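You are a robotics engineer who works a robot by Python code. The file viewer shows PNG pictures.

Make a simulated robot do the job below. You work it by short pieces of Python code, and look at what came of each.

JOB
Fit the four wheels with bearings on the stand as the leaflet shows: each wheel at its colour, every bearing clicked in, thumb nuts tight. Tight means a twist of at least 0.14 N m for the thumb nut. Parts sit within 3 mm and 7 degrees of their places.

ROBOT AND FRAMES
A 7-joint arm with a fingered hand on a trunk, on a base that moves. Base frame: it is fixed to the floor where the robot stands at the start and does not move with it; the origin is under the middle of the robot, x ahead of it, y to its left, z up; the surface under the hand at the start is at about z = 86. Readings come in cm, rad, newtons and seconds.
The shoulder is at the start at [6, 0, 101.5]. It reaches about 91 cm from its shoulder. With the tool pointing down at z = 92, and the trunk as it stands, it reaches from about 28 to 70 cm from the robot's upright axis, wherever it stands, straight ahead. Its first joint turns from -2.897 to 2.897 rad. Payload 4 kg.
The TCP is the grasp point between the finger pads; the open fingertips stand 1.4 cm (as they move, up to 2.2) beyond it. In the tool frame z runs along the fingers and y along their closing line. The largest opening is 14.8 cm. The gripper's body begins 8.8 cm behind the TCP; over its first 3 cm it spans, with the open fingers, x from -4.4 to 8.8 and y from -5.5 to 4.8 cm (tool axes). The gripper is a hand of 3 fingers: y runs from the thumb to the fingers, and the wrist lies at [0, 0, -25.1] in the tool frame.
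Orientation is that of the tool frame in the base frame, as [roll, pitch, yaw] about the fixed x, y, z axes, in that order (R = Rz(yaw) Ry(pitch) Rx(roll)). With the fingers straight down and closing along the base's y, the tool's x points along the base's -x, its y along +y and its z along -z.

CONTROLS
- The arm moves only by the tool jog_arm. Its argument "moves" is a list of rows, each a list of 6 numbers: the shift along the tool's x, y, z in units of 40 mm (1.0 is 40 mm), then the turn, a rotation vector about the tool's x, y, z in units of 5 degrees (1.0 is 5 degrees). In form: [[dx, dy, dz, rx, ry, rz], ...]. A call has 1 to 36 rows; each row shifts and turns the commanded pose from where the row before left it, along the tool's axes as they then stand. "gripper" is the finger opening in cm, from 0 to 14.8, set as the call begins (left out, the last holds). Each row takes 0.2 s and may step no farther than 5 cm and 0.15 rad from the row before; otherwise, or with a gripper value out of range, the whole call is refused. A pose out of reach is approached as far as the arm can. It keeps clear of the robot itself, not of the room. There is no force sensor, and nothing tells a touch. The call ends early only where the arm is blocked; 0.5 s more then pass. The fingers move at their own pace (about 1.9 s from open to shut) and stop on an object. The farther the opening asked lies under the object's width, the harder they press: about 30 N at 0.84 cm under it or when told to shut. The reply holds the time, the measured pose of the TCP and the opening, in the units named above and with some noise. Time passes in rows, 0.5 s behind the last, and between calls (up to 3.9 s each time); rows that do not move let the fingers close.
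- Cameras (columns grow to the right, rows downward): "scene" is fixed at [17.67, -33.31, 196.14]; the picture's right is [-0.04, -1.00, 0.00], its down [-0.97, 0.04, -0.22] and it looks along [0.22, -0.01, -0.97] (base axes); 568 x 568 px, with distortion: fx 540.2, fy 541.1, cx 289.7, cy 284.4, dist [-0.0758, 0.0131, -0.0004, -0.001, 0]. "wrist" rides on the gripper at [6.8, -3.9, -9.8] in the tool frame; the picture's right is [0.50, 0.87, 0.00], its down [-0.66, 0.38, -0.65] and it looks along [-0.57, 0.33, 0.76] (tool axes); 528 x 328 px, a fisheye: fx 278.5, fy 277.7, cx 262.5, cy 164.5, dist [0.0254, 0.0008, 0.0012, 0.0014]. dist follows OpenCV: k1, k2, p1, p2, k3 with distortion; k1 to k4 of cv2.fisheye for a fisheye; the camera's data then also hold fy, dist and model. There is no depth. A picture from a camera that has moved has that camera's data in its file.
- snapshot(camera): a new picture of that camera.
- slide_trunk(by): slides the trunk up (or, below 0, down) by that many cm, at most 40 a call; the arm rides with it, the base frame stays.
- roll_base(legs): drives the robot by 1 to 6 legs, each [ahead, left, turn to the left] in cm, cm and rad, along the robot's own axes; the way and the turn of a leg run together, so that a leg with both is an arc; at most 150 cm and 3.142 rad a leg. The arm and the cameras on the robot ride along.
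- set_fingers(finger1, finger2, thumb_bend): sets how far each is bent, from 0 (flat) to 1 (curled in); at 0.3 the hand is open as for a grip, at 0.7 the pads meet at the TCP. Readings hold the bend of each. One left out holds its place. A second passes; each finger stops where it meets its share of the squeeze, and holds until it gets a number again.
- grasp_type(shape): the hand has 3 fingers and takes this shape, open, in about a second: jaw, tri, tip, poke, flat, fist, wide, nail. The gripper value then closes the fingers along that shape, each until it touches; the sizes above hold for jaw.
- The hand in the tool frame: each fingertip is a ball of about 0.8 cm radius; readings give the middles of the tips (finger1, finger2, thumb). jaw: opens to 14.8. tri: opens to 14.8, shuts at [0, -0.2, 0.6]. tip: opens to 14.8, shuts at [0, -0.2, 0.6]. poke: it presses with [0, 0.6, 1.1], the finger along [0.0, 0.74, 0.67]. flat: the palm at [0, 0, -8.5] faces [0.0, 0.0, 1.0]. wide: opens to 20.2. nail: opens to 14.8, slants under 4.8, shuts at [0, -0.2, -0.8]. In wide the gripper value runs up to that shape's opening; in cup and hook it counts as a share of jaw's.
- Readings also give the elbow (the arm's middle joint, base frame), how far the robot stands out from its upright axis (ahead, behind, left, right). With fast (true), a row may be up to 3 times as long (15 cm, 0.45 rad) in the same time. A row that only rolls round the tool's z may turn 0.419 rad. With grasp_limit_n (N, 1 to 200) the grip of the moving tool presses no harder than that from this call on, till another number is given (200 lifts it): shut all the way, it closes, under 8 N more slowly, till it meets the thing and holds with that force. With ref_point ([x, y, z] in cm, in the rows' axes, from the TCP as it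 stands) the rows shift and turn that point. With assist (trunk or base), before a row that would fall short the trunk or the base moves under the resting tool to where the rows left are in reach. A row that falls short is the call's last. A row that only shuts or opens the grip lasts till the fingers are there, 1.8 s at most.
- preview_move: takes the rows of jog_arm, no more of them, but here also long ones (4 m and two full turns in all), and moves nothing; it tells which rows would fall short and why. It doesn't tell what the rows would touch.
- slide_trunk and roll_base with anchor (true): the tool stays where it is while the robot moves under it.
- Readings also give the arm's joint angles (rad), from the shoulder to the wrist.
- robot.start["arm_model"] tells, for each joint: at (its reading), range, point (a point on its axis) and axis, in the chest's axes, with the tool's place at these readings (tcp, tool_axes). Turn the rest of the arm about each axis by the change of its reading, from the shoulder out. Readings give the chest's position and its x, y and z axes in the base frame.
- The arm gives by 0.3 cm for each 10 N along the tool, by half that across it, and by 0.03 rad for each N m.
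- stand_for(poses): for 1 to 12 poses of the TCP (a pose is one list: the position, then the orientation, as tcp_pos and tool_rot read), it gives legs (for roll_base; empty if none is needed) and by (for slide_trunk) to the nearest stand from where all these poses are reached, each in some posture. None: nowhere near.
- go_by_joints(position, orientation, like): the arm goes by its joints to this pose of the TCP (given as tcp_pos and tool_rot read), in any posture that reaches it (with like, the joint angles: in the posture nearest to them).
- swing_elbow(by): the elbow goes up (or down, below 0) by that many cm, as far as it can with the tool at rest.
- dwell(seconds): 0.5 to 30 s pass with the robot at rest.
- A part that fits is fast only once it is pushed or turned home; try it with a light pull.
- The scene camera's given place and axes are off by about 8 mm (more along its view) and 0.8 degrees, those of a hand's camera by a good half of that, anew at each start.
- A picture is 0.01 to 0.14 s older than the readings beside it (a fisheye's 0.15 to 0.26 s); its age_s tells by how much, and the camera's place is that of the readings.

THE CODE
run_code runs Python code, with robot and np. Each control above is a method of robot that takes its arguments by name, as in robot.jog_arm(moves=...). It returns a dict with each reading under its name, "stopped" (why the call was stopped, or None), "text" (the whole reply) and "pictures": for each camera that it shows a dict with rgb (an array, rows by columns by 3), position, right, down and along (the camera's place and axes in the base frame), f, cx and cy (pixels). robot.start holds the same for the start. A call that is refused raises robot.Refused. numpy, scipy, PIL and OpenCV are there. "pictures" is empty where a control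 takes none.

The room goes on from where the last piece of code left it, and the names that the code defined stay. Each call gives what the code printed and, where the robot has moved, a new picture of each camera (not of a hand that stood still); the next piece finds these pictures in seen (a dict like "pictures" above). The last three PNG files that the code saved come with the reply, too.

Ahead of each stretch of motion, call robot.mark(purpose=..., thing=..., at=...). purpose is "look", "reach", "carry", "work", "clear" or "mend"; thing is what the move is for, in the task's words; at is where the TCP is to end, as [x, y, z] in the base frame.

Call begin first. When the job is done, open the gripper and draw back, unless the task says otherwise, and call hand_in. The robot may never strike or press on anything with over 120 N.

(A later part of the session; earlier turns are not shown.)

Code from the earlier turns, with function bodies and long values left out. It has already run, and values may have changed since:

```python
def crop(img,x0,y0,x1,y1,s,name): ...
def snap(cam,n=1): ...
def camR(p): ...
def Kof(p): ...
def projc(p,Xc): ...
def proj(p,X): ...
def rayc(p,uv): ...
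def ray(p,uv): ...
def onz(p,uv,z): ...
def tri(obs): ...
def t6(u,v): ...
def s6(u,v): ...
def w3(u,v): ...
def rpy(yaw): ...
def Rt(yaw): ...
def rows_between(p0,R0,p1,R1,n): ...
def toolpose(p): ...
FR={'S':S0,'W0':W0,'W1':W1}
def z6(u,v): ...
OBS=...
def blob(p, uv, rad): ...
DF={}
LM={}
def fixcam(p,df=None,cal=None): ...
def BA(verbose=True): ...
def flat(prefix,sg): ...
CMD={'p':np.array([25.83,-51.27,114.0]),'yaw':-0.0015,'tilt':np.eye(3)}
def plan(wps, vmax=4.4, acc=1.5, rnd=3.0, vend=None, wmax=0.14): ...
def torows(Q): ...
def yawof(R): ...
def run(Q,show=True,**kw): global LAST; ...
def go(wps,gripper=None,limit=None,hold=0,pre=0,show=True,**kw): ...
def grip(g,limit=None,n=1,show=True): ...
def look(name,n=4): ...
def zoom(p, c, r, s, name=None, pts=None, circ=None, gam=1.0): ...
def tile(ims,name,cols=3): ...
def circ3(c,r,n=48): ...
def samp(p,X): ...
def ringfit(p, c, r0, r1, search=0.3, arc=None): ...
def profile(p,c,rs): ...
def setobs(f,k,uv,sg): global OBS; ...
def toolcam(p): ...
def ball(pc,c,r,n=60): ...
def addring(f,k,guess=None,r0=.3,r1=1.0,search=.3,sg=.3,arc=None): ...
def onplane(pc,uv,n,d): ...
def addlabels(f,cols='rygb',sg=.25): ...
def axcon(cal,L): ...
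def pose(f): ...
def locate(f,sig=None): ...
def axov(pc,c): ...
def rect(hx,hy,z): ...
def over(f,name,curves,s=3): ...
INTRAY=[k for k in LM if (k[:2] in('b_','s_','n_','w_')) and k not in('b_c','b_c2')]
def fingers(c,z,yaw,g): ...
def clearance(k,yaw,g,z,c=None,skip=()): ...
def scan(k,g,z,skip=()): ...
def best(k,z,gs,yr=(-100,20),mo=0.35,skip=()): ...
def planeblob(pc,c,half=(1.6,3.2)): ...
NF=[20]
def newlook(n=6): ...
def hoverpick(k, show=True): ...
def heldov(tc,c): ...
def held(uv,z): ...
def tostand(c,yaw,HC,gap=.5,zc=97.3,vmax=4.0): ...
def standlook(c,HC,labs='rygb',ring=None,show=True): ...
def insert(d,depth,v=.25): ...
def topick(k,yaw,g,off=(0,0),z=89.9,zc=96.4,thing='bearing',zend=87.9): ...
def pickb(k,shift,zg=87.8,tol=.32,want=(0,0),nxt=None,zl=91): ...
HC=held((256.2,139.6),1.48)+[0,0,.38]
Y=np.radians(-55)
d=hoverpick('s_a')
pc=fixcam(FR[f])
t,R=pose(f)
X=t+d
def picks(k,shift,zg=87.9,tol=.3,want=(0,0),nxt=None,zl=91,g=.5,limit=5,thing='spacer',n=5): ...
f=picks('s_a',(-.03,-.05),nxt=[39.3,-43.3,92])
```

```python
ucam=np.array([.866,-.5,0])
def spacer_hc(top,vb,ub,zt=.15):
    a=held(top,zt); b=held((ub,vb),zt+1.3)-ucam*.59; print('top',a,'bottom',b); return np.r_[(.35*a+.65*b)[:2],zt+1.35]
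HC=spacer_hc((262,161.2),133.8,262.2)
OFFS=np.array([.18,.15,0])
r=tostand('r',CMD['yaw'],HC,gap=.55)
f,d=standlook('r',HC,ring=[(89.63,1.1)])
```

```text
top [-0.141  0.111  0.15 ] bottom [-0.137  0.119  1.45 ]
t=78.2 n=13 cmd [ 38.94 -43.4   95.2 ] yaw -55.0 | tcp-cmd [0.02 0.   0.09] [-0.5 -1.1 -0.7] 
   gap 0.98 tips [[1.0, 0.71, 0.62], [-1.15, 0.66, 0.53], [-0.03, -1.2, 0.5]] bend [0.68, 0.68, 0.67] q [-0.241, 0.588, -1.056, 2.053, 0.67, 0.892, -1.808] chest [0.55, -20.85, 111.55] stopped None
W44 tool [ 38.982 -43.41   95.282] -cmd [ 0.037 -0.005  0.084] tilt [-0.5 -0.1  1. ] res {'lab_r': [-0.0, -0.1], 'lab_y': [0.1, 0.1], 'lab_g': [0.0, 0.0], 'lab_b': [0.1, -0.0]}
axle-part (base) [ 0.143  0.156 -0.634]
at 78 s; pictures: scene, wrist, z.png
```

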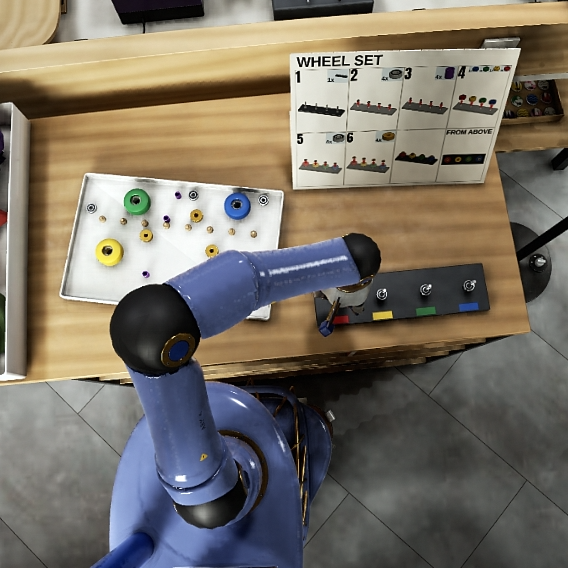

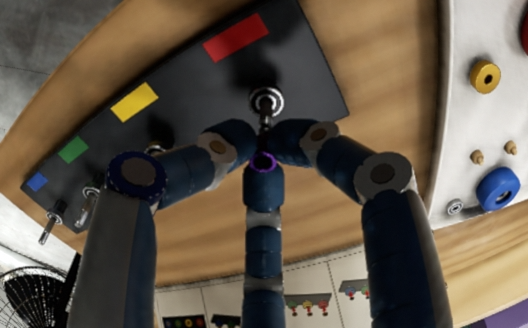

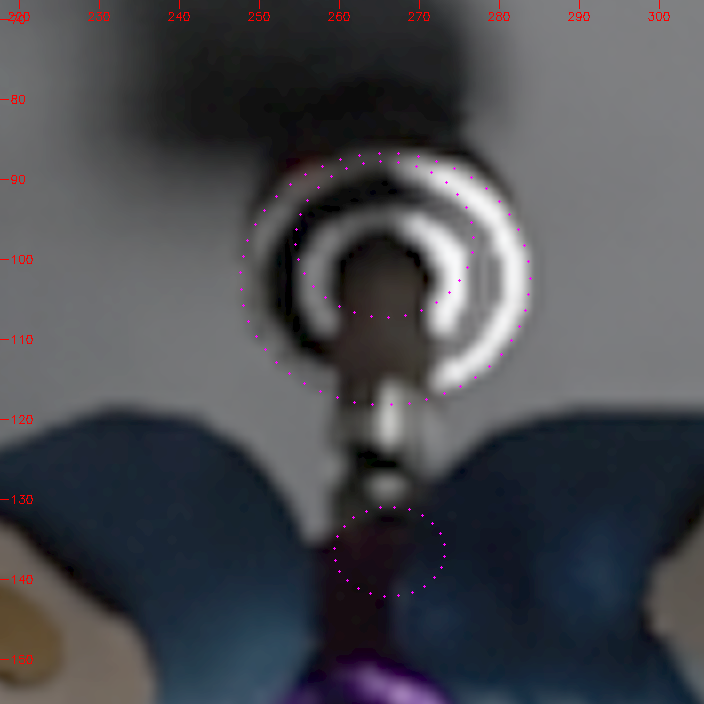

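```python
def spacerfit(f,zt=.15):
    tc=toolcam(FR[f]); X,uv,c=ringfit(tc,np.array([-.1,.1,zt]),.3,.56,.36); return X,uv,c
print(spacerfit('W43'),spacerfit(f))
tgt=CMD['p']+d+[0,0,.22]
r=go([(*tgt,CMD['yaw'],.25)],hold=1)
f,d=standlook('r',HC,ring=[(89.63,1.1)],show=False); print(spacerfit(f)); pc=fixcam(FR[f],DF.get(f))
zoom(FR[f],(262,135),44,8,'z.png',gam=.55,circ=axov(pc,'r'));
```

```text
(array([-0.185,  0.124,  0.15 ]), array([261.765, 161.947]), np.float64(0.7388575189534642)) (array([-0.204,  0.132,  0.15 ]), array([261.708, 162.289]), np.float64(0.9349227401468663))
t=78.9 n=3 cmd [ 39.09 -43.25  94.78] yaw -55.0 | tcp-cmd [0.01 0.03 0.05] [-1.7  0.7  2.3] 
   gap 0.97 tips [[1.0, 0.75, 0.46], [-1.15, 0.66, 0.53], [-0.03, -1.2, 0.5]] bend [0.68, 0.68, 0.67] q [-0.236, 0.599, -1.042, 2.054, 0.681, 0.881, -1.808] chest [0.57, -20.85, 111.55] stopped None
W45 tool [ 39.144 -43.247  94.884] -cmd [0.055 0.002 0.1  ] tilt [-1.1 -0.1  1.2] res {'lab_r': [-0.0, -0.1], 'lab_y': [0.1, 0.0], 'lab_g': [-0.2, 0.1], 'lab_b': [0.2, -0.0]}
axle-part (base) [-0.019 -0.006 -0.236]
(array([-0.169,  0.166,  0.15 ]), array([262.765, 162.071]), np.float64(0.8223858611506693))
at 79 s; pictures: scene, wrist, z.png
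```

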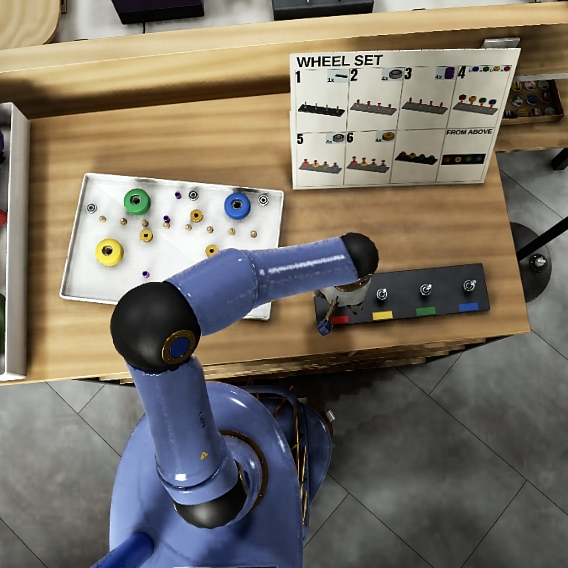

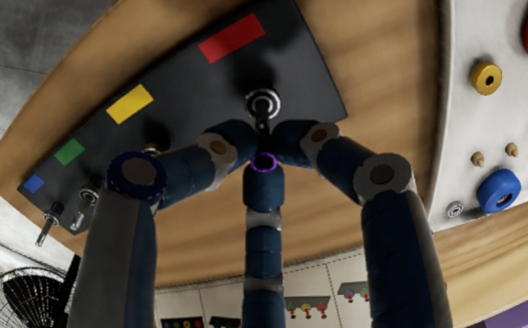

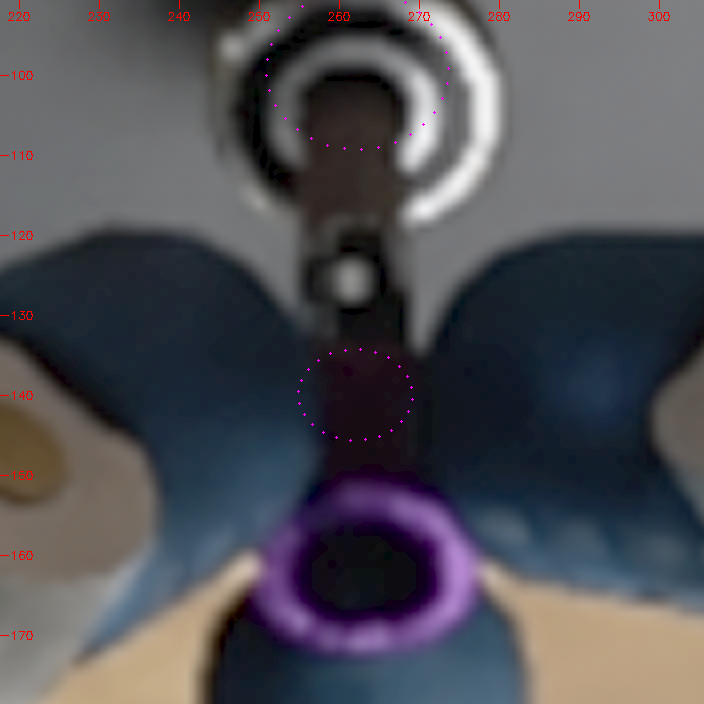

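```python
tgt=CMD['p']+d+[-0.01,-.02,-1.0]
r=go([(*tgt,CMD['yaw'],.25)],hold=1)
f,d=standlook('r',HC,show=False); print(spacerfit(f)); pc=fixcam(FR[f],DF.get(f))
zoom(FR[f],(262,135),44,8,'z.png',gam=.55,circ=axov(pc,'r')[:1]);
```

```text
t=80.2 n=6 cmd [ 39.06 -43.28  93.55] yaw -55.0 | tcp-cmd [0.1  0.01 0.13] [-1.3 -1.6  0.3] 
   gap 1.0 tips [[1.05, 0.58, 0.47], [-1.15, 0.66, 0.53], [-0.03, -1.2, 0.5]] bend [0.68, 0.68, 0.67] q [-0.223, 0.628, -1.03, 2.063, 0.724, 0.864, -1.841] chest [0.56, -20.86, 111.59] stopped None
W46 tool [ 39.18  -43.248  93.658] -cmd [0.121 0.027 0.111] tilt [-0.5  0.1  0.9] res {'lab_r': [-0.0, -0.1], 'lab_y': [-0.1, 0.2], 'lab_g': [-0.1, 0.1], 'lab_b': [0.2, -0.1]}
axle-part (base) [-0.055 -0.007  0.99 ]
(array([-0.18 ,  0.152,  0.15 ]), array([262.37 , 162.109]), np.float64(1.0884792849411962))
at 80 s; pictures: scene, wrist, z.png
```

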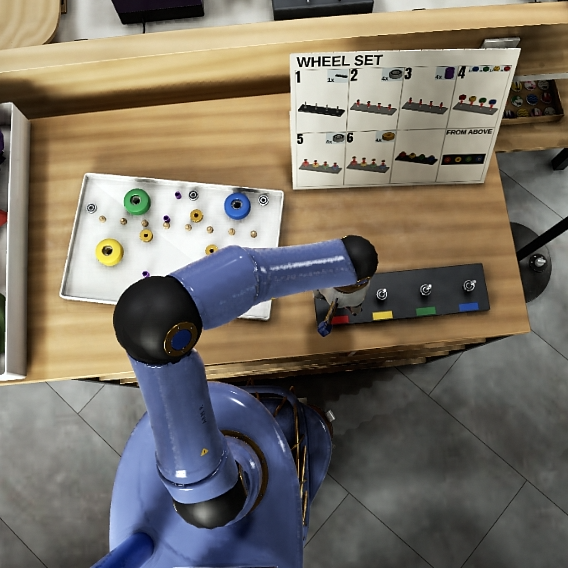

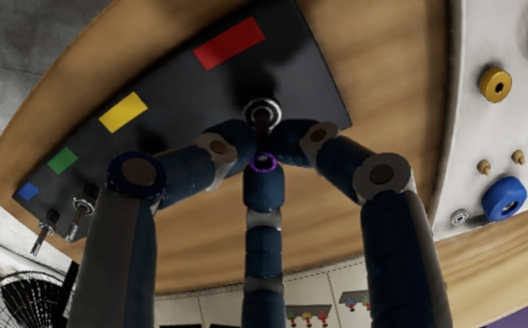

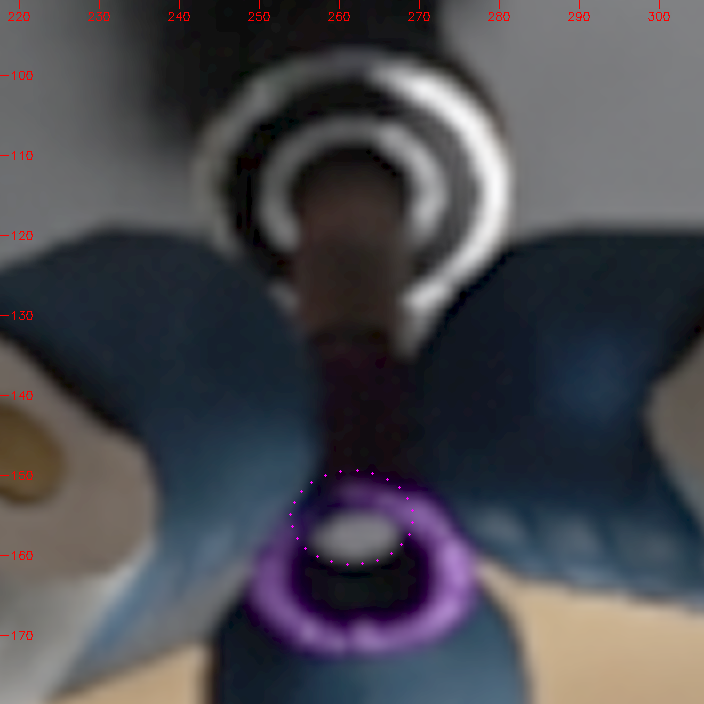

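```python
for k in ('s_b','s_c','s_d'): LM[k][:2]+=[-.12,-.04]
robot.mark(purpose='clear',thing='spacer',at=[39.2,-43.25,96.0])
r=grip(2.3,n=2); f=newlook(4); zoom(FR[f],(262,132),44,6,'z0.png',gam=.6)
r=topick('s_b',CMD['yaw'],None,z=90.2,thing='spacer',zc=96.0)
d=hoverpick('s_b')
```

```text
t=81.6 n=2 cmd [ 39.06 -43.28  93.55] yaw -55.0 | tcp-cmd [0.13 0.03 0.14] [-1.3 -1.6  0.3] 
   gap 2.33 tips [[1.62, 0.92, 0.63], [-1.61, 1.0, 0.52], [-0.08, -1.85, 0.61]] bend [0.64, 0.64, 0.64] q [-0.223, 0.628, -1.03, 2.063, 0.724, 0.862, -1.841] chest [0.56, -20.85, 111.59] stopped None
t=85.4 n=17 cmd [45.94 -4.   90.2 ] yaw -55.0 | tcp-cmd [ 0.08 -0.05 -0.12] [-1.3 -1.6  0.3] 
   gap 2.33 tips [[1.62, 0.92, 0.63], [-1.61, 1.0, 0.52], [-0.08, -1.85, 0.61]] bend [0.64, 0.64, 0.64] q [-1.14, 0.777, -0.962, 1.955, 0.841, 0.876, -0.892] chest [0.47, -20.81, 111.4] stopped None
W48 s_b seen at [46.31  -3.814 87.83 ] fit 0.74 tool [46.051 -3.982 90.091] -cmd [ 0.114  0.015 -0.109] part-tool [ 0.259  0.168 -2.261]
at 85 s; pictures: scene, wrist, z0.png, z.png
```

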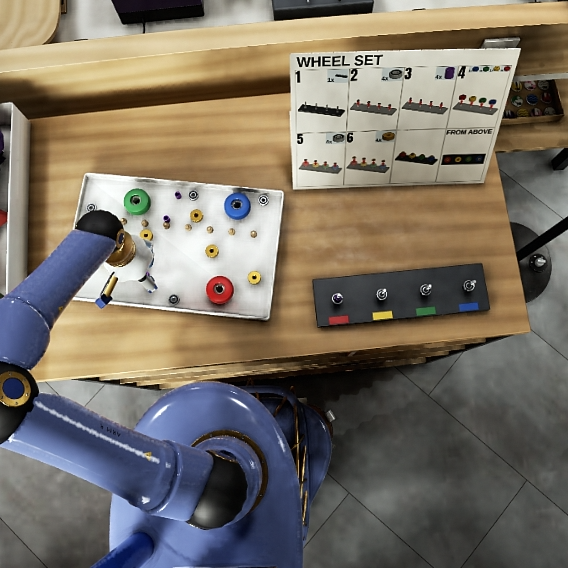

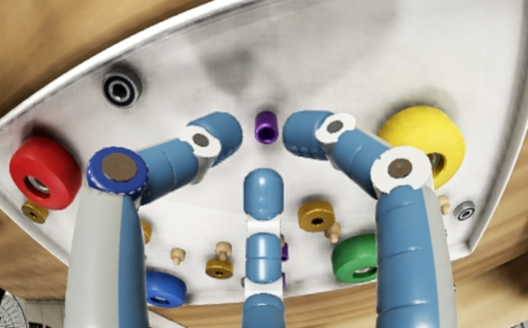

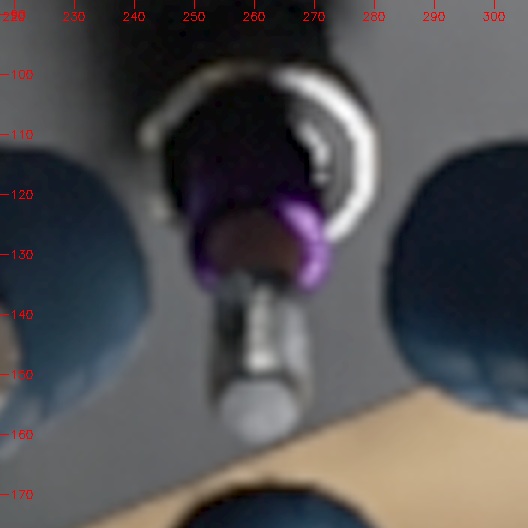

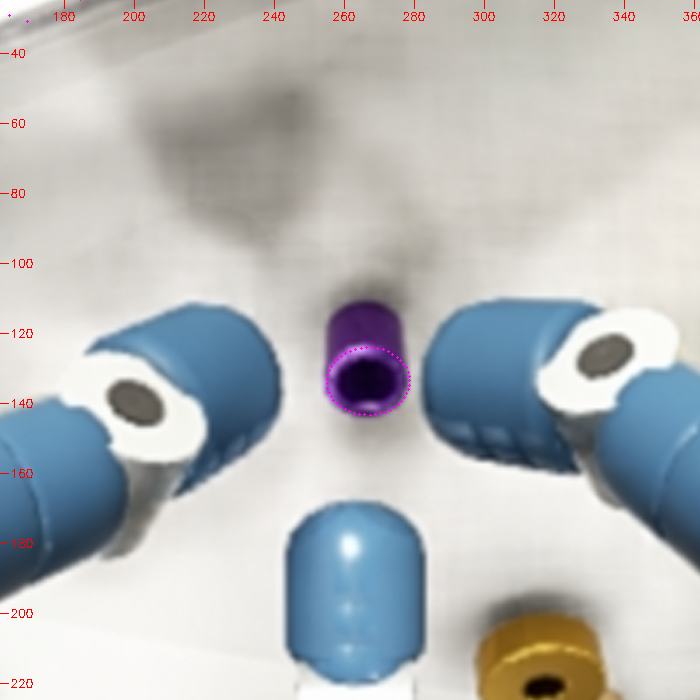

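```python
f=picks('s_b',(.17,.12),nxt=[39.9,-52.3,93.6])
if f: print(spacerfit(f))
```

```text
t=86.6 n=6 cmd [46.11 -3.88 87.9 ] yaw -55.0 | tcp-cmd [0.21 0.15 0.05] [-1.3 -1.6  0.3] 
   gap 2.36 tips [[1.64, 0.95, 0.49], [-1.61, 1.0, 0.52], [-0.08, -1.85, 0.61]] bend [0.64, 0.64, 0.64] q [-1.115, 0.826, -0.927, 1.946, 0.897, 0.85, -0.922] chest [0.45, -20.81, 111.38] stopped None
W49 s_b seen at [46.079 -3.71  87.83 ] fit 0.58 tool [46.242 -3.719 87.883] -cmd [ 0.136  0.158 -0.017] part-tool [-0.164  0.009 -0.053]
t=88.0 n=5 cmd [46.11 -3.88 87.9 ] yaw -55.0 | tcp-cmd [0.2  0.14 0.03] [-1.3 -1.6  0.3] 
   gap 1.18 tips [[0.96, 0.58, 0.49], [-1.07, 0.61, 0.59], [0.06, -1.24, 0.48]] bend [0.69, 0.68, 0.67] q [-1.115, 0.826, -0.927, 1.946, 0.897, 0.85, -0.922] chest [0.46, -20.81, 111.38] stopped None
t=89.5 n=6 cmd [46.11 -3.88 91.  ] yaw -55.0 | tcp-cmd [0.16 0.04 0.04] [-0.2 -3.3  0.3] 
   gap 1.13 tips [[0.96, 0.58, 0.49], [-1.07, 0.61, 0.59], [0.06, -1.24, 0.48]] bend [0.69, 0.68, 0.67] q [-1.148, 0.768, -0.979, 1.937, 0.826, 0.901, -0.874] chest [0.47, -20.81, 111.38] stopped None
(array([-0.119,  0.082,  0.15 ]), array([261.696, 160.634]), np.float64(0.6093180305280347))
at 90 s; pictures: scene, wrist, z.png
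```

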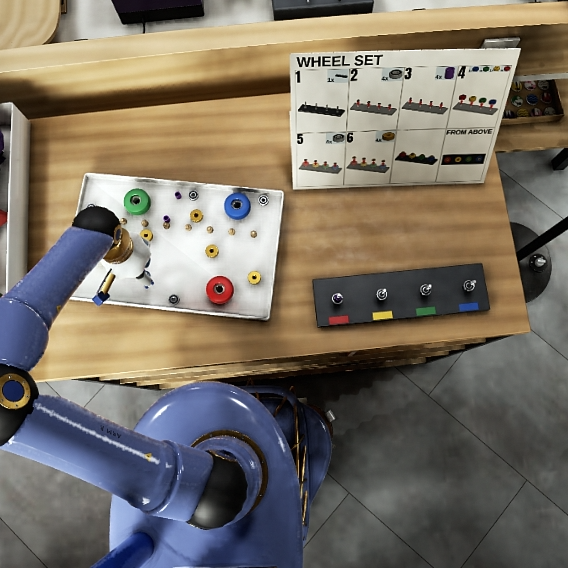

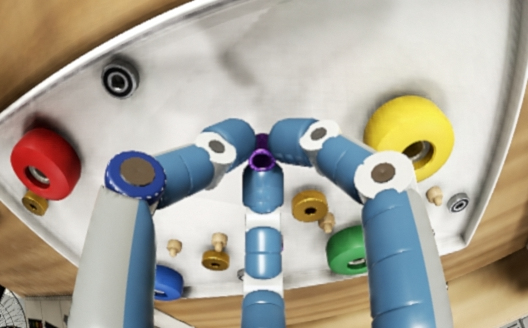

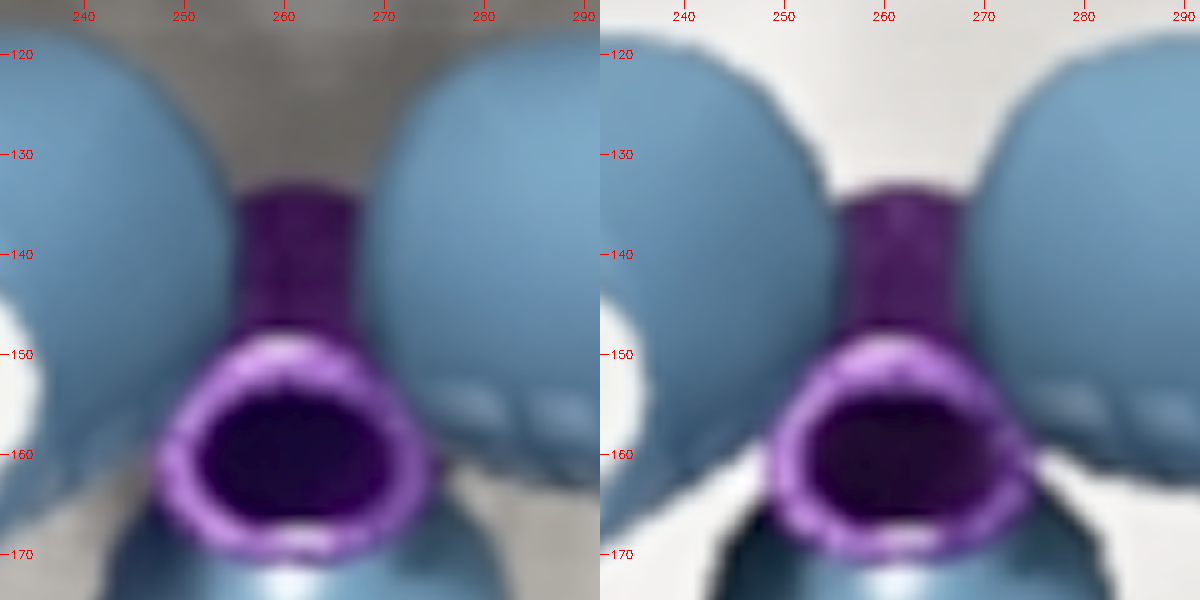

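```python
HC=spacer_hc((261.6,160.5),132.8,261.8,zt=.12)
OFFS=np.array([.14,.08,0.05])
r=tostand('y',CMD['yaw'],HC,gap=.5,zc=97)
f,d=standlook('y',HC,show=False); print(spacerfit(f,.12)); pc=fixcam(FR[f],DF.get(f))
zoom(FR[f],(262,130),44,8,'z.png',gam=.55,circ=axov(pc,'y')[:1]+[proj(pc,circ3(LM['ax_y_sh']+[0,0,.7],1.1))]);
```

```text
top [-0.091  0.062  0.12 ] bottom [-0.078  0.064  1.42 ]
t=93.4 n=19 cmd [ 39.64 -52.34  95.07] yaw -55.0 | tcp-cmd [0.29 0.03 0.06] [-1.3 -1.6  0.3] 
   gap 1.19 tips [[0.96, 0.58, 0.49], [-1.17, 0.67, 0.48], [0.06, -1.24, 0.48]] bend [0.69, 0.68, 0.67] q [0.051, 0.73, -0.976, 1.808, 0.716, 1.0, -1.934] chest [0.55, -20.83, 111.55] stopped None
W52 tool [ 39.823 -52.337  95.044] -cmd [ 0.179 -0.    -0.025] tilt [-0.4  0.4  0.8] res {'lab_y': [-0.1, 0.1], 'lab_g': [0.1, -0.1], 'lab_b': [0.1, -0.0]}
axle-part (base) [-0.038  0.081 -0.425]
(array([-0.138,  0.098,  0.12 ]), array([261.785, 161.493]), np.float64(0.834760913336253))
at 93 s; pictures: scene, wrist, z.png
```

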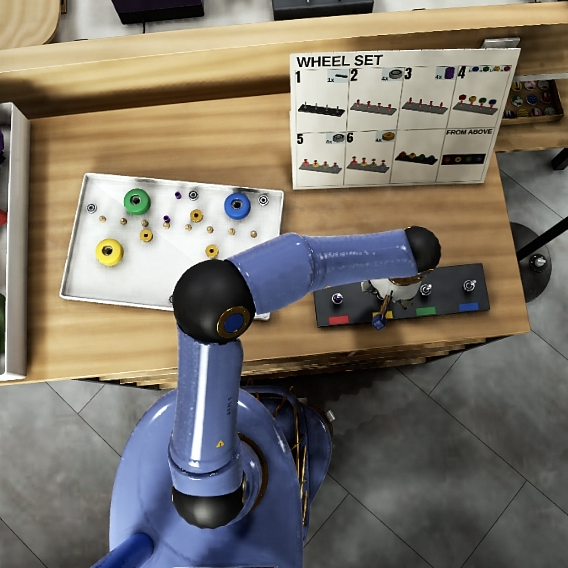

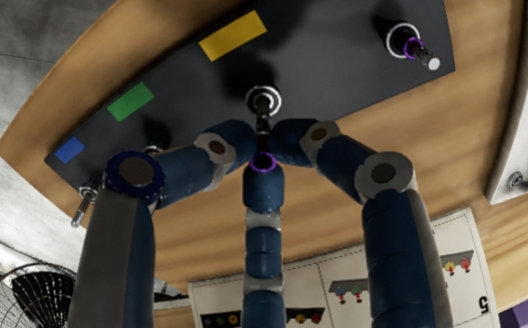

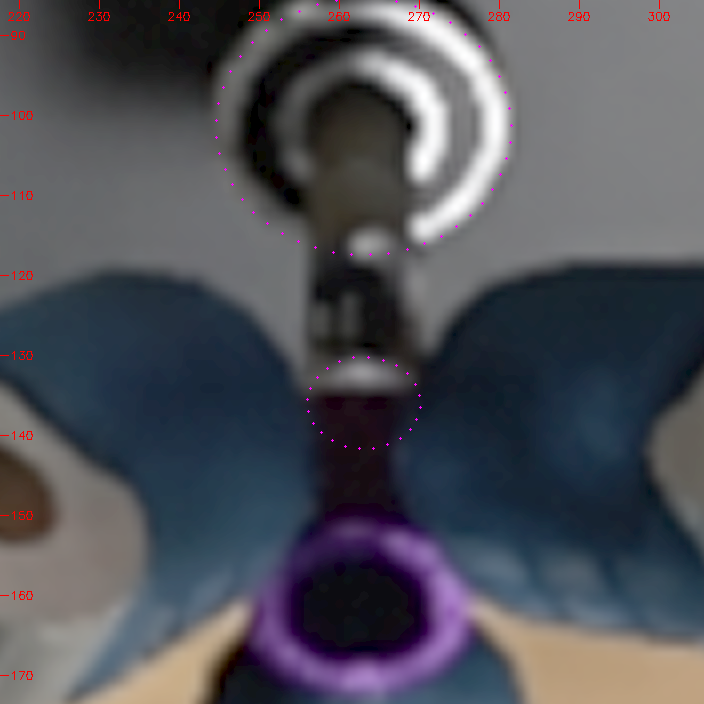

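```python
def reaim(c,f,HC):
    t,R=pose(f); d=LM[f'ax_{c}_top']-(t+R@HC); print('d',d); return d
def spacerin(c,d):
    r=insert(d,1.0)
    f,d=standlook(c,HC,show=False); pc=fixcam(FR[f],DF.get(f))
    zoom(FR[f],(262,135),44,6,'z.png',gam=.55,circ=axov(pc,c)[:1]); return f
HC=spacer_hc((262.5,161.4),134,262.4,zt=.12); d=reaim('y',f,HC)
f=spacerin('y',d)
```

```text
top [-0.118  0.123  0.12 ] bottom [-0.124  0.122  1.42 ]
d [-0.109  0.079 -0.425]
t=94.9 n=7 cmd [ 39.53 -52.26  93.64] yaw -55.0 | tcp-cmd [ 0.21 -0.05 -0.03] [-1.3 -1.6  0.3] 
   gap 1.19 tips [[0.96, 0.58, 0.49], [-1.17, 0.67, 0.48], [0.06, -1.24, 0.48]] bend [0.69, 0.68, 0.67] q [0.065, 0.747, -0.949, 1.82, 0.735, 0.969, -1.948] chest [0.56, -20.85, 111.55] stopped None
W53 tool [ 39.785 -52.26   93.814] -cmd [ 0.25  -0.002  0.17 ] tilt [-1.2  0.7  0.4] res {'lab_y': [0.2, -0.0], 'lab_g': [-0.1, 0.1], 'lab_b': [-0.1, 0.2]}
axle-part (base) [-0.071  0.002  0.805]
at 95 s; pictures: scene, wrist, z.png
```

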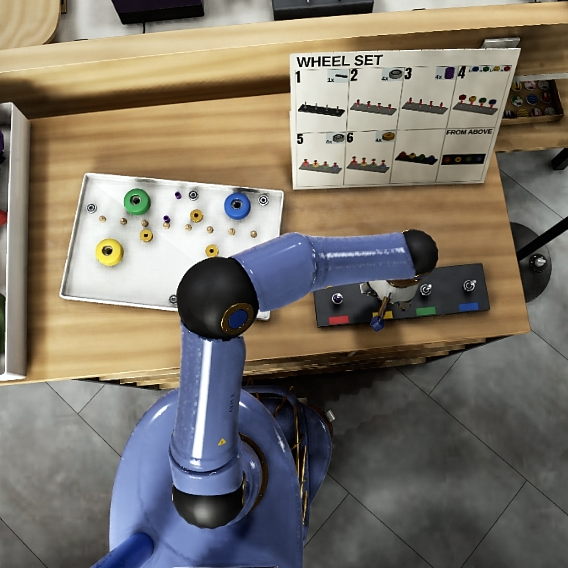

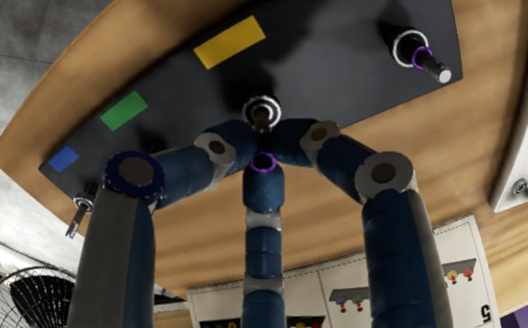

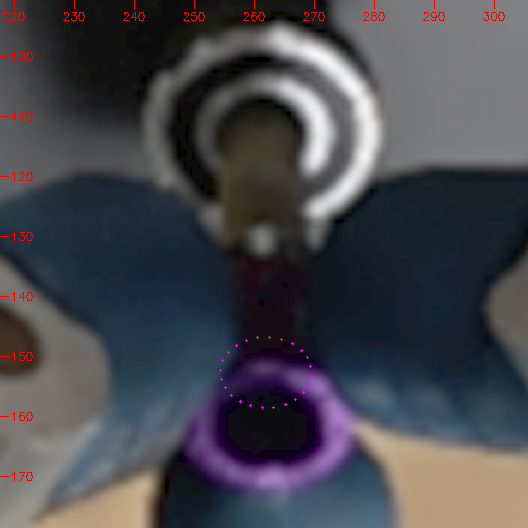

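```python
robot.mark(purpose='clear',thing='spacer',at=[39.8,-52.25,96.0])
r=grip(2.15,n=2); f=newlook(4); zoom(FR[f],(262,132),44,5,'z0.png',gam=.6)
print(LM['s_c'],LM['p5'])
r=topick('s_c',np.radians(-32),None,off=(.2,.05),z=90.2,thing='spacer',zc=96.0)
d=hoverpick('s_c')
```

```text
t=96.4 n=2 cmd [ 39.53 -52.26  93.64] yaw -55.0 | tcp-cmd [ 0.2  -0.03  0.01] [-1.3 -1.6  0.3] 
   gap 2.14 tips [[1.61, 0.91, 0.57], [-1.66, 0.9, 0.51], [-0.01, -1.81, 0.6]] bend [0.65, 0.65, 0.65] q [0.065, 0.747, -0.949, 1.822, 0.735, 0.969, -1.948] chest [0.55, -20.84, 111.55] stopped None
[58.164 -8.067 87.83 ] [56.905 -7.967 86.992]
t=100.2 n=19 cmd [58.23 -8.02 90.2 ] yaw -32.0 | tcp-cmd [0.12 0.11 0.06] [ 1.6  3.7 -4.1] 
   gap 2.14 tips [[1.61, 0.91, 0.57], [-1.66, 0.9, 0.51], [-0.01, -1.81, 0.6]] bend [0.65, 0.65, 0.65] q [-0.74, 0.93, -0.796, 1.487, 0.73, 1.038, -1.244] chest [0.58, -20.65, 111.46] stopped None
W55 s_c seen at [58.182 -8.054 87.83 ] fit 0.44 tool [58.31  -7.91  90.042] -cmd [ 0.076  0.107 -0.158] part-tool [-0.128 -0.144 -2.212]
at 100 s; pictures: scene, wrist, z0.png, z.png
```

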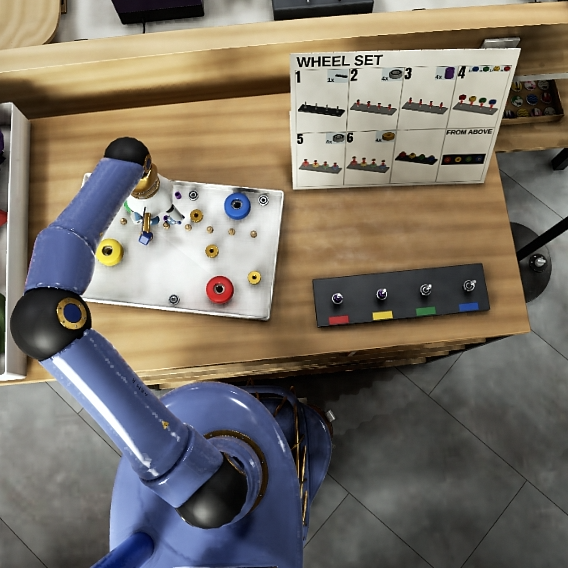

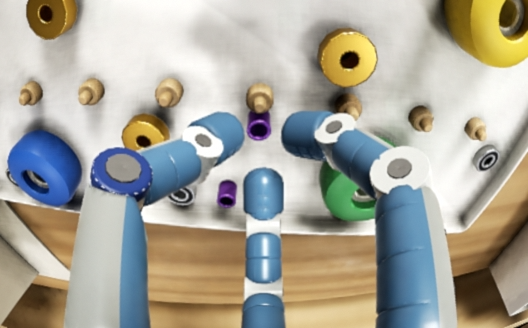

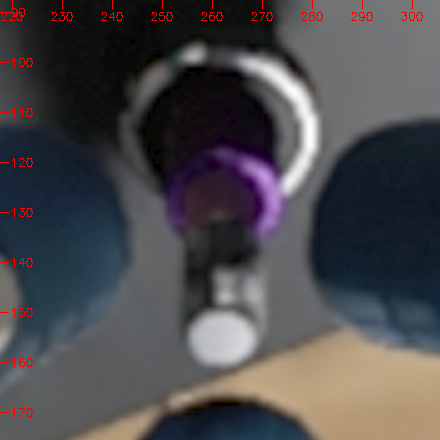

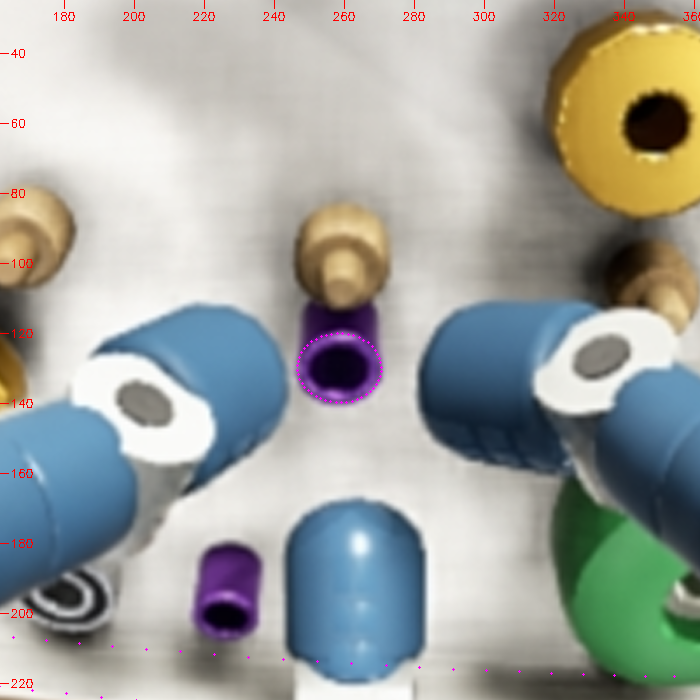

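```python
f=picks('s_c',(0,-.2),zg=88.05,want=(-.1,0),nxt=[40.5,-61.3,93.7])
if f: print(spacerfit(f,.3))
```

```text
t=101.6 n=6 cmd [58.23 -8.22 88.05] yaw -32.0 | tcp-cmd [ 0.22  0.05 -0.06] [ 1.6  3.7 -4.1] 
   gap 2.14 tips [[1.61, 0.91, 0.57], [-1.66, 0.9, 0.51], [-0.01, -1.81, 0.6]] bend [0.65, 0.65, 0.65] q [-0.733, 0.972, -0.791, 1.494, 0.77, 1.009, -1.272] chest [0.56, -20.76, 111.52] stopped None
W56 s_c seen at [58.017 -8.042 87.83 ] fit 0.53 tool [58.257 -8.137 88.03 ] -cmd [ 0.023  0.08  -0.02 ] part-tool [-0.24   0.096 -0.2  ]
t=103.2 n=5 cmd [58.23 -8.22 88.05] yaw -32.0 | tcp-cmd [ 0.23  0.07 -0.03] [ 1.6  3.7 -4.1] 
   gap 0.85 tips [[1.08, 0.73, 0.6], [-1.02, 0.62, 0.53], [-0.1, -1.04, 0.62]] bend [0.67, 0.68, 0.68] q [-0.733, 0.972, -0.791, 1.494, 0.77, 1.009, -1.272] chest [0.56, -20.76, 111.52] stopped None
t=104.7 n=5 cmd [58.23 -8.22 91.  ] yaw -32.0 | tcp-cmd [0.05 0.07 0.13] [0.6 2.  5.9] 
   gap 0.85 tips [[1.08, 0.66, 0.6], [-1.02, 0.62, 0.53], [-0.1, -1.04, 0.62]] bend [0.67, 0.68, 0.68] q [-0.744, 0.92, -0.81, 1.491, 0.728, 1.051, -1.258] chest [0.56, -20.76, 111.52] stopped None
(array([-0.07 ,  0.268,  0.3  ]), array([265.793, 159.308]), np.float64(0.8503993800983249))
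at 105 s; pictures: scene, wrist, z.png
```

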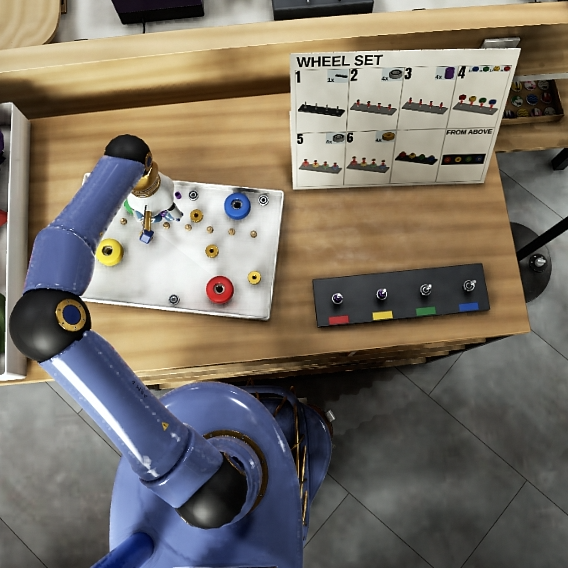

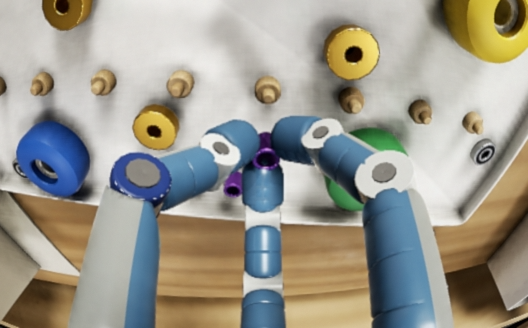

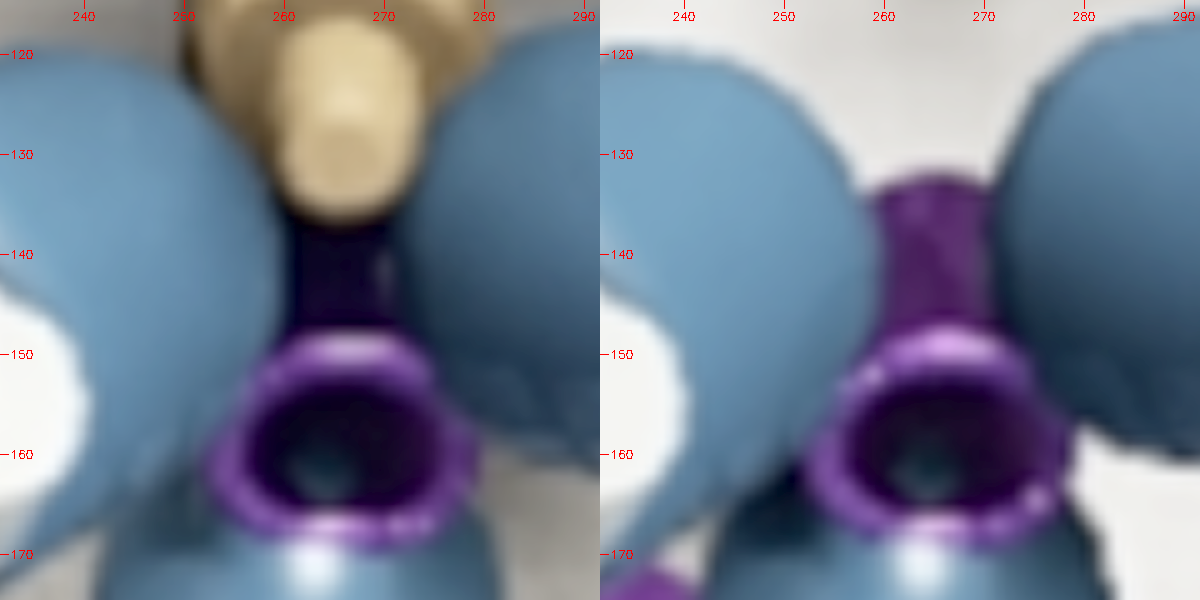

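```python
HC=spacer_hc((265.8,159.2),131.7,265.5,zt=.22)
OFFS=np.array([.2,.12,0.05])
r=tostand('g',np.radians(-50),HC,gap=.5,zc=97)
f,d=standlook('g',HC,show=False); print(spacerfit(f,.22)); pc=fixcam(FR[f],DF.get(f))
zoom(FR[f],(262,130),44,8,'z.png',gam=.55,circ=axov(pc,'g')[:1]+[proj(pc,circ3(LM['ax_g_sh']+[0,0,.7],1.1))]);
```

```text
top [-0.005  0.23   0.22 ] bottom [0.004 0.218 1.52 ]
t=109.3 n=21 cmd [ 40.1  -61.54  95.17] yaw -50.0 | tcp-cmd [ 0.18 -0.09  0.02] [ 2.4 -1.3 -4.9] 
   gap 0.76 tips [[1.13, 0.7, 0.65], [-1.02, 0.62, 0.53], [-0.01, -0.82, 0.56]] bend [0.67, 0.68, 0.68] q [0.316, 0.88, -0.916, 1.484, 0.738, 1.145, -2.065] chest [0.55, -20.78, 111.5] stopped None
W59 tool [ 40.348 -61.551  95.184] -cmd [ 0.251 -0.014  0.018] tilt [ 2.1 -3.6 -0.1] res {'lab_g': [-0.1, -0.3], 'lab_b': [0.2, 0.4]}
axle-part (base) [-0.057  0.131 -0.469]
(array([-0.028,  0.327,  0.22 ]), array([267.393, 160.348]), np.float64(0.5349232180957674))
at 109 s; pictures: scene, wrist, z.png
```

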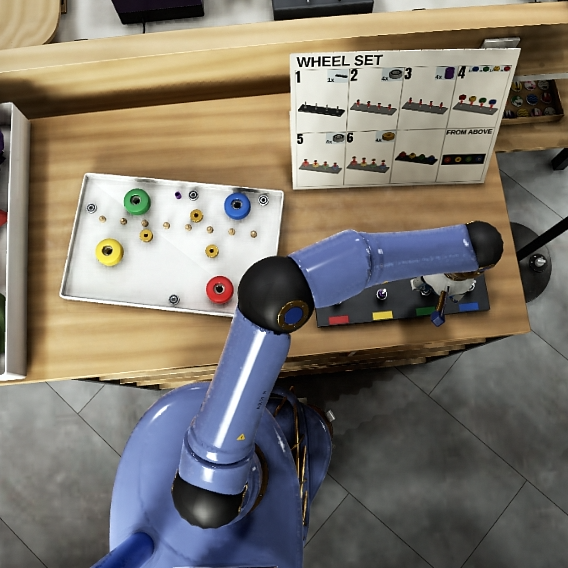

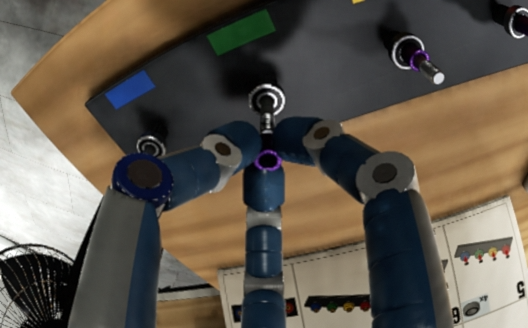

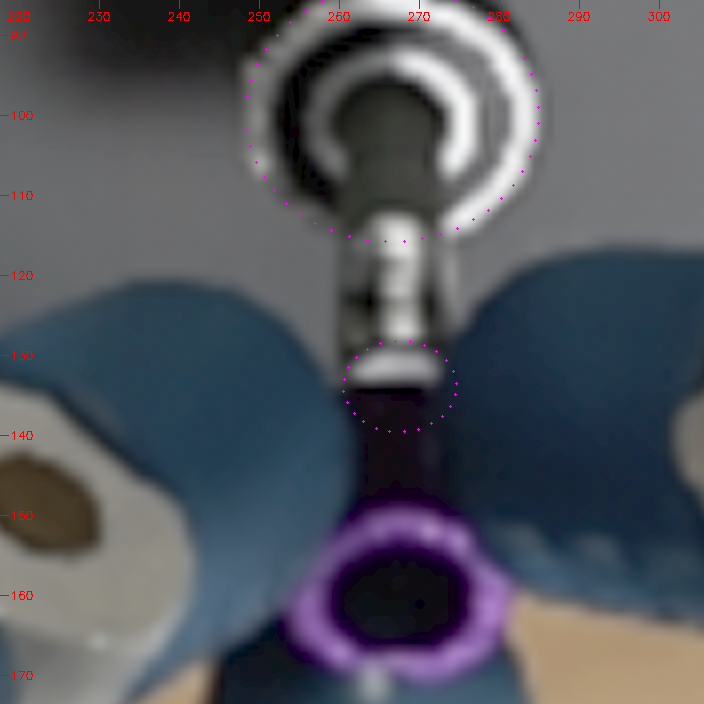

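```python
HC=spacer_hc((267.6,160.2),133.2,267.4,zt=.22); d=reaim('g',f,HC)
f=spacerin('g',d)
```

```text
top [-0.016  0.33   0.22 ] bottom [-0.027  0.34   1.52 ]
d [-0.16   0.076 -0.47 ]
t=111.0 n=8 cmd [ 39.94 -61.46  93.7 ] yaw -50.0 | tcp-cmd [ 0.13 -0.07  0.08] [-0.5 -2.5 -1.9] 
   gap 0.76 tips [[1.13, 0.7, 0.65], [-0.94, 0.67, 0.61], [-0.01, -0.82, 0.56]] bend [0.67, 0.68, 0.68] q [0.323, 0.89, -0.899, 1.506, 0.749, 1.112, -2.077] chest [0.58, -20.78, 111.5] stopped None
W60 tool [ 40.164 -61.44   93.91 ] -cmd [0.227 0.021 0.214] tilt [ 0.4 -2.3 -3.5] res {'lab_g': [0.2, -0.1], 'lab_b': [-0.1, 0.1]}
axle-part (base) [ 0.026 -0.032  0.804]
at 111 s; pictures: scene, wrist, z.png
```

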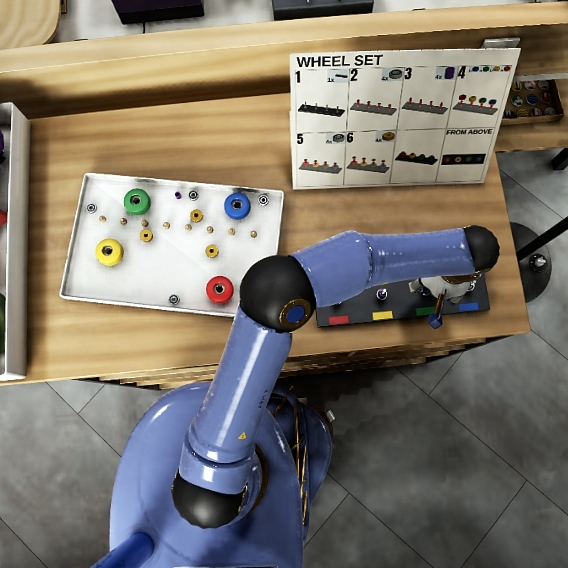

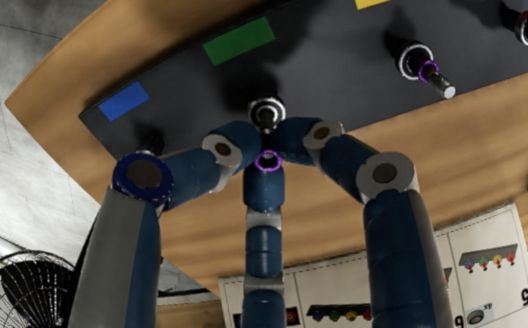

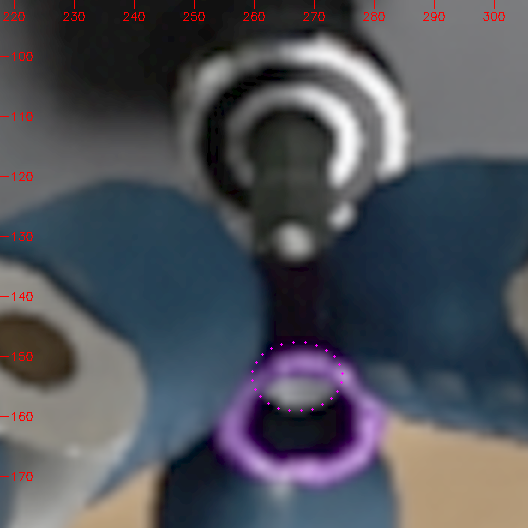

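```python
robot.mark(purpose='clear',thing='spacer',at=[40.2,-61.4,96.0])
r=grip(2.1,n=2); f=newlook(4); zoom(FR[f],(262,132),44,5,'z0.png',gam=.6)
pc=fixcam(FR['W55']); X,uv,c=ringfit(pc,LM['s_d'],.25,.55,.4); print(X,LM['s_d']); LM['s_d']=X+[.05,0,0]
scan('s_d',2.1,88.0)
r=topick('s_d',np.radians(-83),None,off=(0,.05),z=90.2,thing='spacer',zc=96.0)
d=hoverpick('s_d')
```

```text
t=112.4 n=2 cmd [ 39.94 -61.46  93.7 ] yaw -50.0 | tcp-cmd [ 0.09 -0.07  0.06] [-0.5 -2.5 -1.9] 
   gap 1.84 tips [[1.51, 0.95, 0.56], [-1.64, 1.0, 0.59], [0.0, -1.82, 0.59]] bend [0.64, 0.64, 0.65] q [0.323, 0.892, -0.899, 1.506, 0.749, 1.112, -2.077] chest [0.56, -20.78, 111.5] stopped None
[ 63.487 -10.381  87.83 ] [ 63.428 -10.435  87.83 ]
s_d 2.1 -100:-0.23b_g -90:-0.00b_g -80:0.28b_g -70:0.08wall -60:-0.06wall -50:-0.14wall -40:-0.18wall -30:-0.16wall -20:-0.20b_g -10:-0.36b_g 0:-0.42b_g 10:-0.38b_g
t=116.7 n=21 cmd [ 63.41 -10.33  90.2 ] yaw -83.0 | tcp-cmd [0.29 0.23 0.01] [-0.7 -2.7  1. ] 
   gap 1.97 tips [[1.51, 0.95, 0.56], [-1.64, 1.0, 0.59], [-0.03, -1.91, 0.62]] bend [0.64, 0.64, 0.65] q [-0.668, 1.119, -0.958, 1.227, 0.899, 1.222, -0.415] chest [0.56, -20.76, 111.48] stopped None
W62 s_d seen at [ 63.563 -10.375  87.83 ] fit 0.72 tool [ 63.736 -10.093  90.232] -cmd [0.33  0.239 0.032] part-tool [-0.174 -0.283 -2.402]
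at 117 s; pictures: scene, wrist, z0.png, z.png
```

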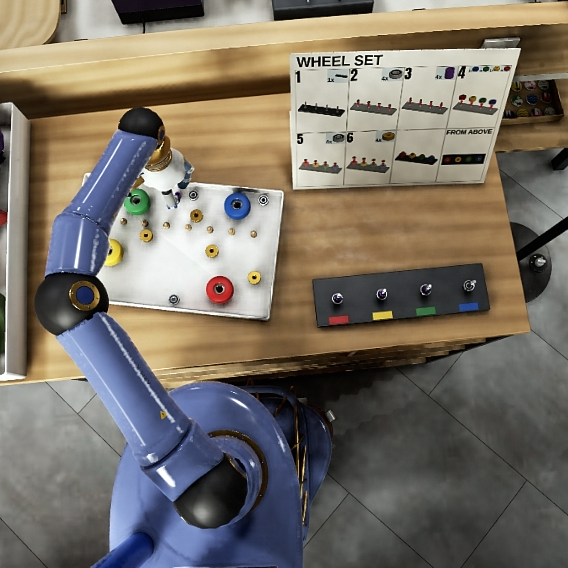

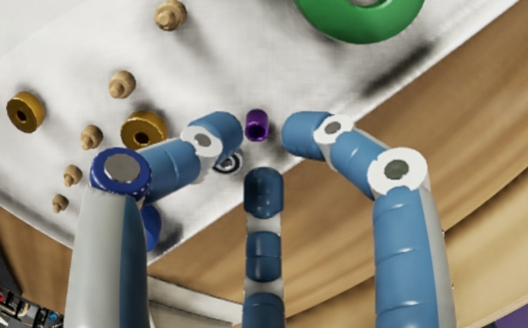

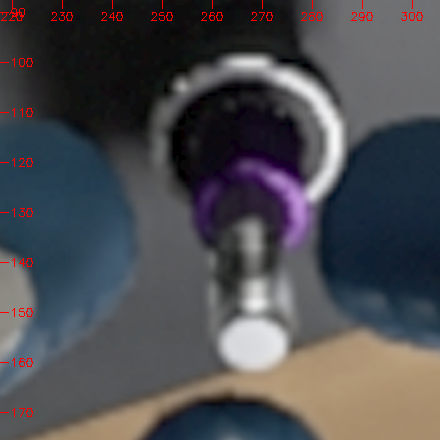

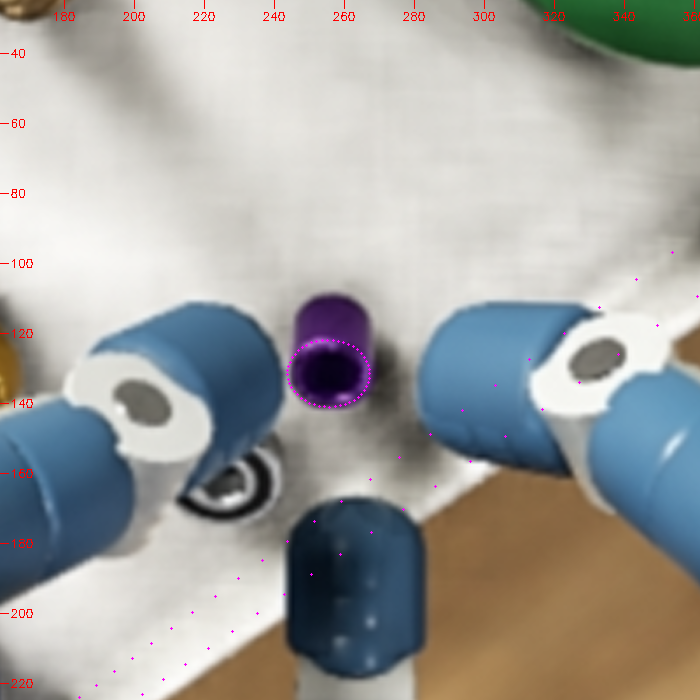

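```python
f=picks('s_d',(-.19,-.22),zg=87.92,nxt=[41.05,-70.25,93.7])
if f: print(spacerfit(f,.15))
```

```text
t=118.1 n=6 cmd [ 63.22 -10.55  87.92] yaw -83.0 | tcp-cmd [0.01 0.1  0.2 ] [-0.4 -4.7  1. ] 
   gap 1.98 tips [[1.51, 0.95, 0.56], [-1.64, 1.0, 0.59], [-0.03, -1.91, 0.62]] bend [0.64, 0.64, 0.65] q [-0.663, 1.14, -0.934, 1.257, 0.913, 1.173, -0.436] chest [0.55, -20.76, 111.48] stopped None
W63 s_d seen at [ 63.409 -10.163  87.83 ] fit 0.89 tool [ 63.324 -10.368  87.866] -cmd [ 0.107  0.184 -0.054] part-tool [ 0.085  0.205 -0.036]
t=119.3 n=5 cmd [ 63.22 -10.55  87.92] yaw -83.0 | tcp-cmd [0.11 0.06 0.1 ] [-0.7 -2.7  1. ] 
   gap 1.0 tips [[1.01, 0.48, 0.53], [-1.06, 0.63, 0.57], [-0.02, -1.23, 0.49]] bend [0.69, 0.68, 0.67] q [-0.663, 1.141, -0.932, 1.257, 0.913, 1.171, -0.436] chest [0.56, -20.76, 111.48] stopped None
t=120.8 n=6 cmd [ 63.22 -10.55  91.  ] yaw -83.0 | tcp-cmd [0.15 0.05 0.15] [-0.7 -2.7  1. ] 
   gap 1.0 tips [[1.01, 0.48, 0.53], [-1.06, 0.63, 0.57], [-0.02, -1.23, 0.49]] bend [0.69, 0.68, 0.67] q [-0.677, 1.103, -0.974, 1.246, 0.899, 1.23, -0.428] chest [0.56, -20.76, 111.5] stopped None
(array([-0.201,  0.11 ,  0.15 ]), array([261.337, 162.064]), np.float64(1.1484741819209434))
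at 121 s; pictures: scene, wrist, z.png
```

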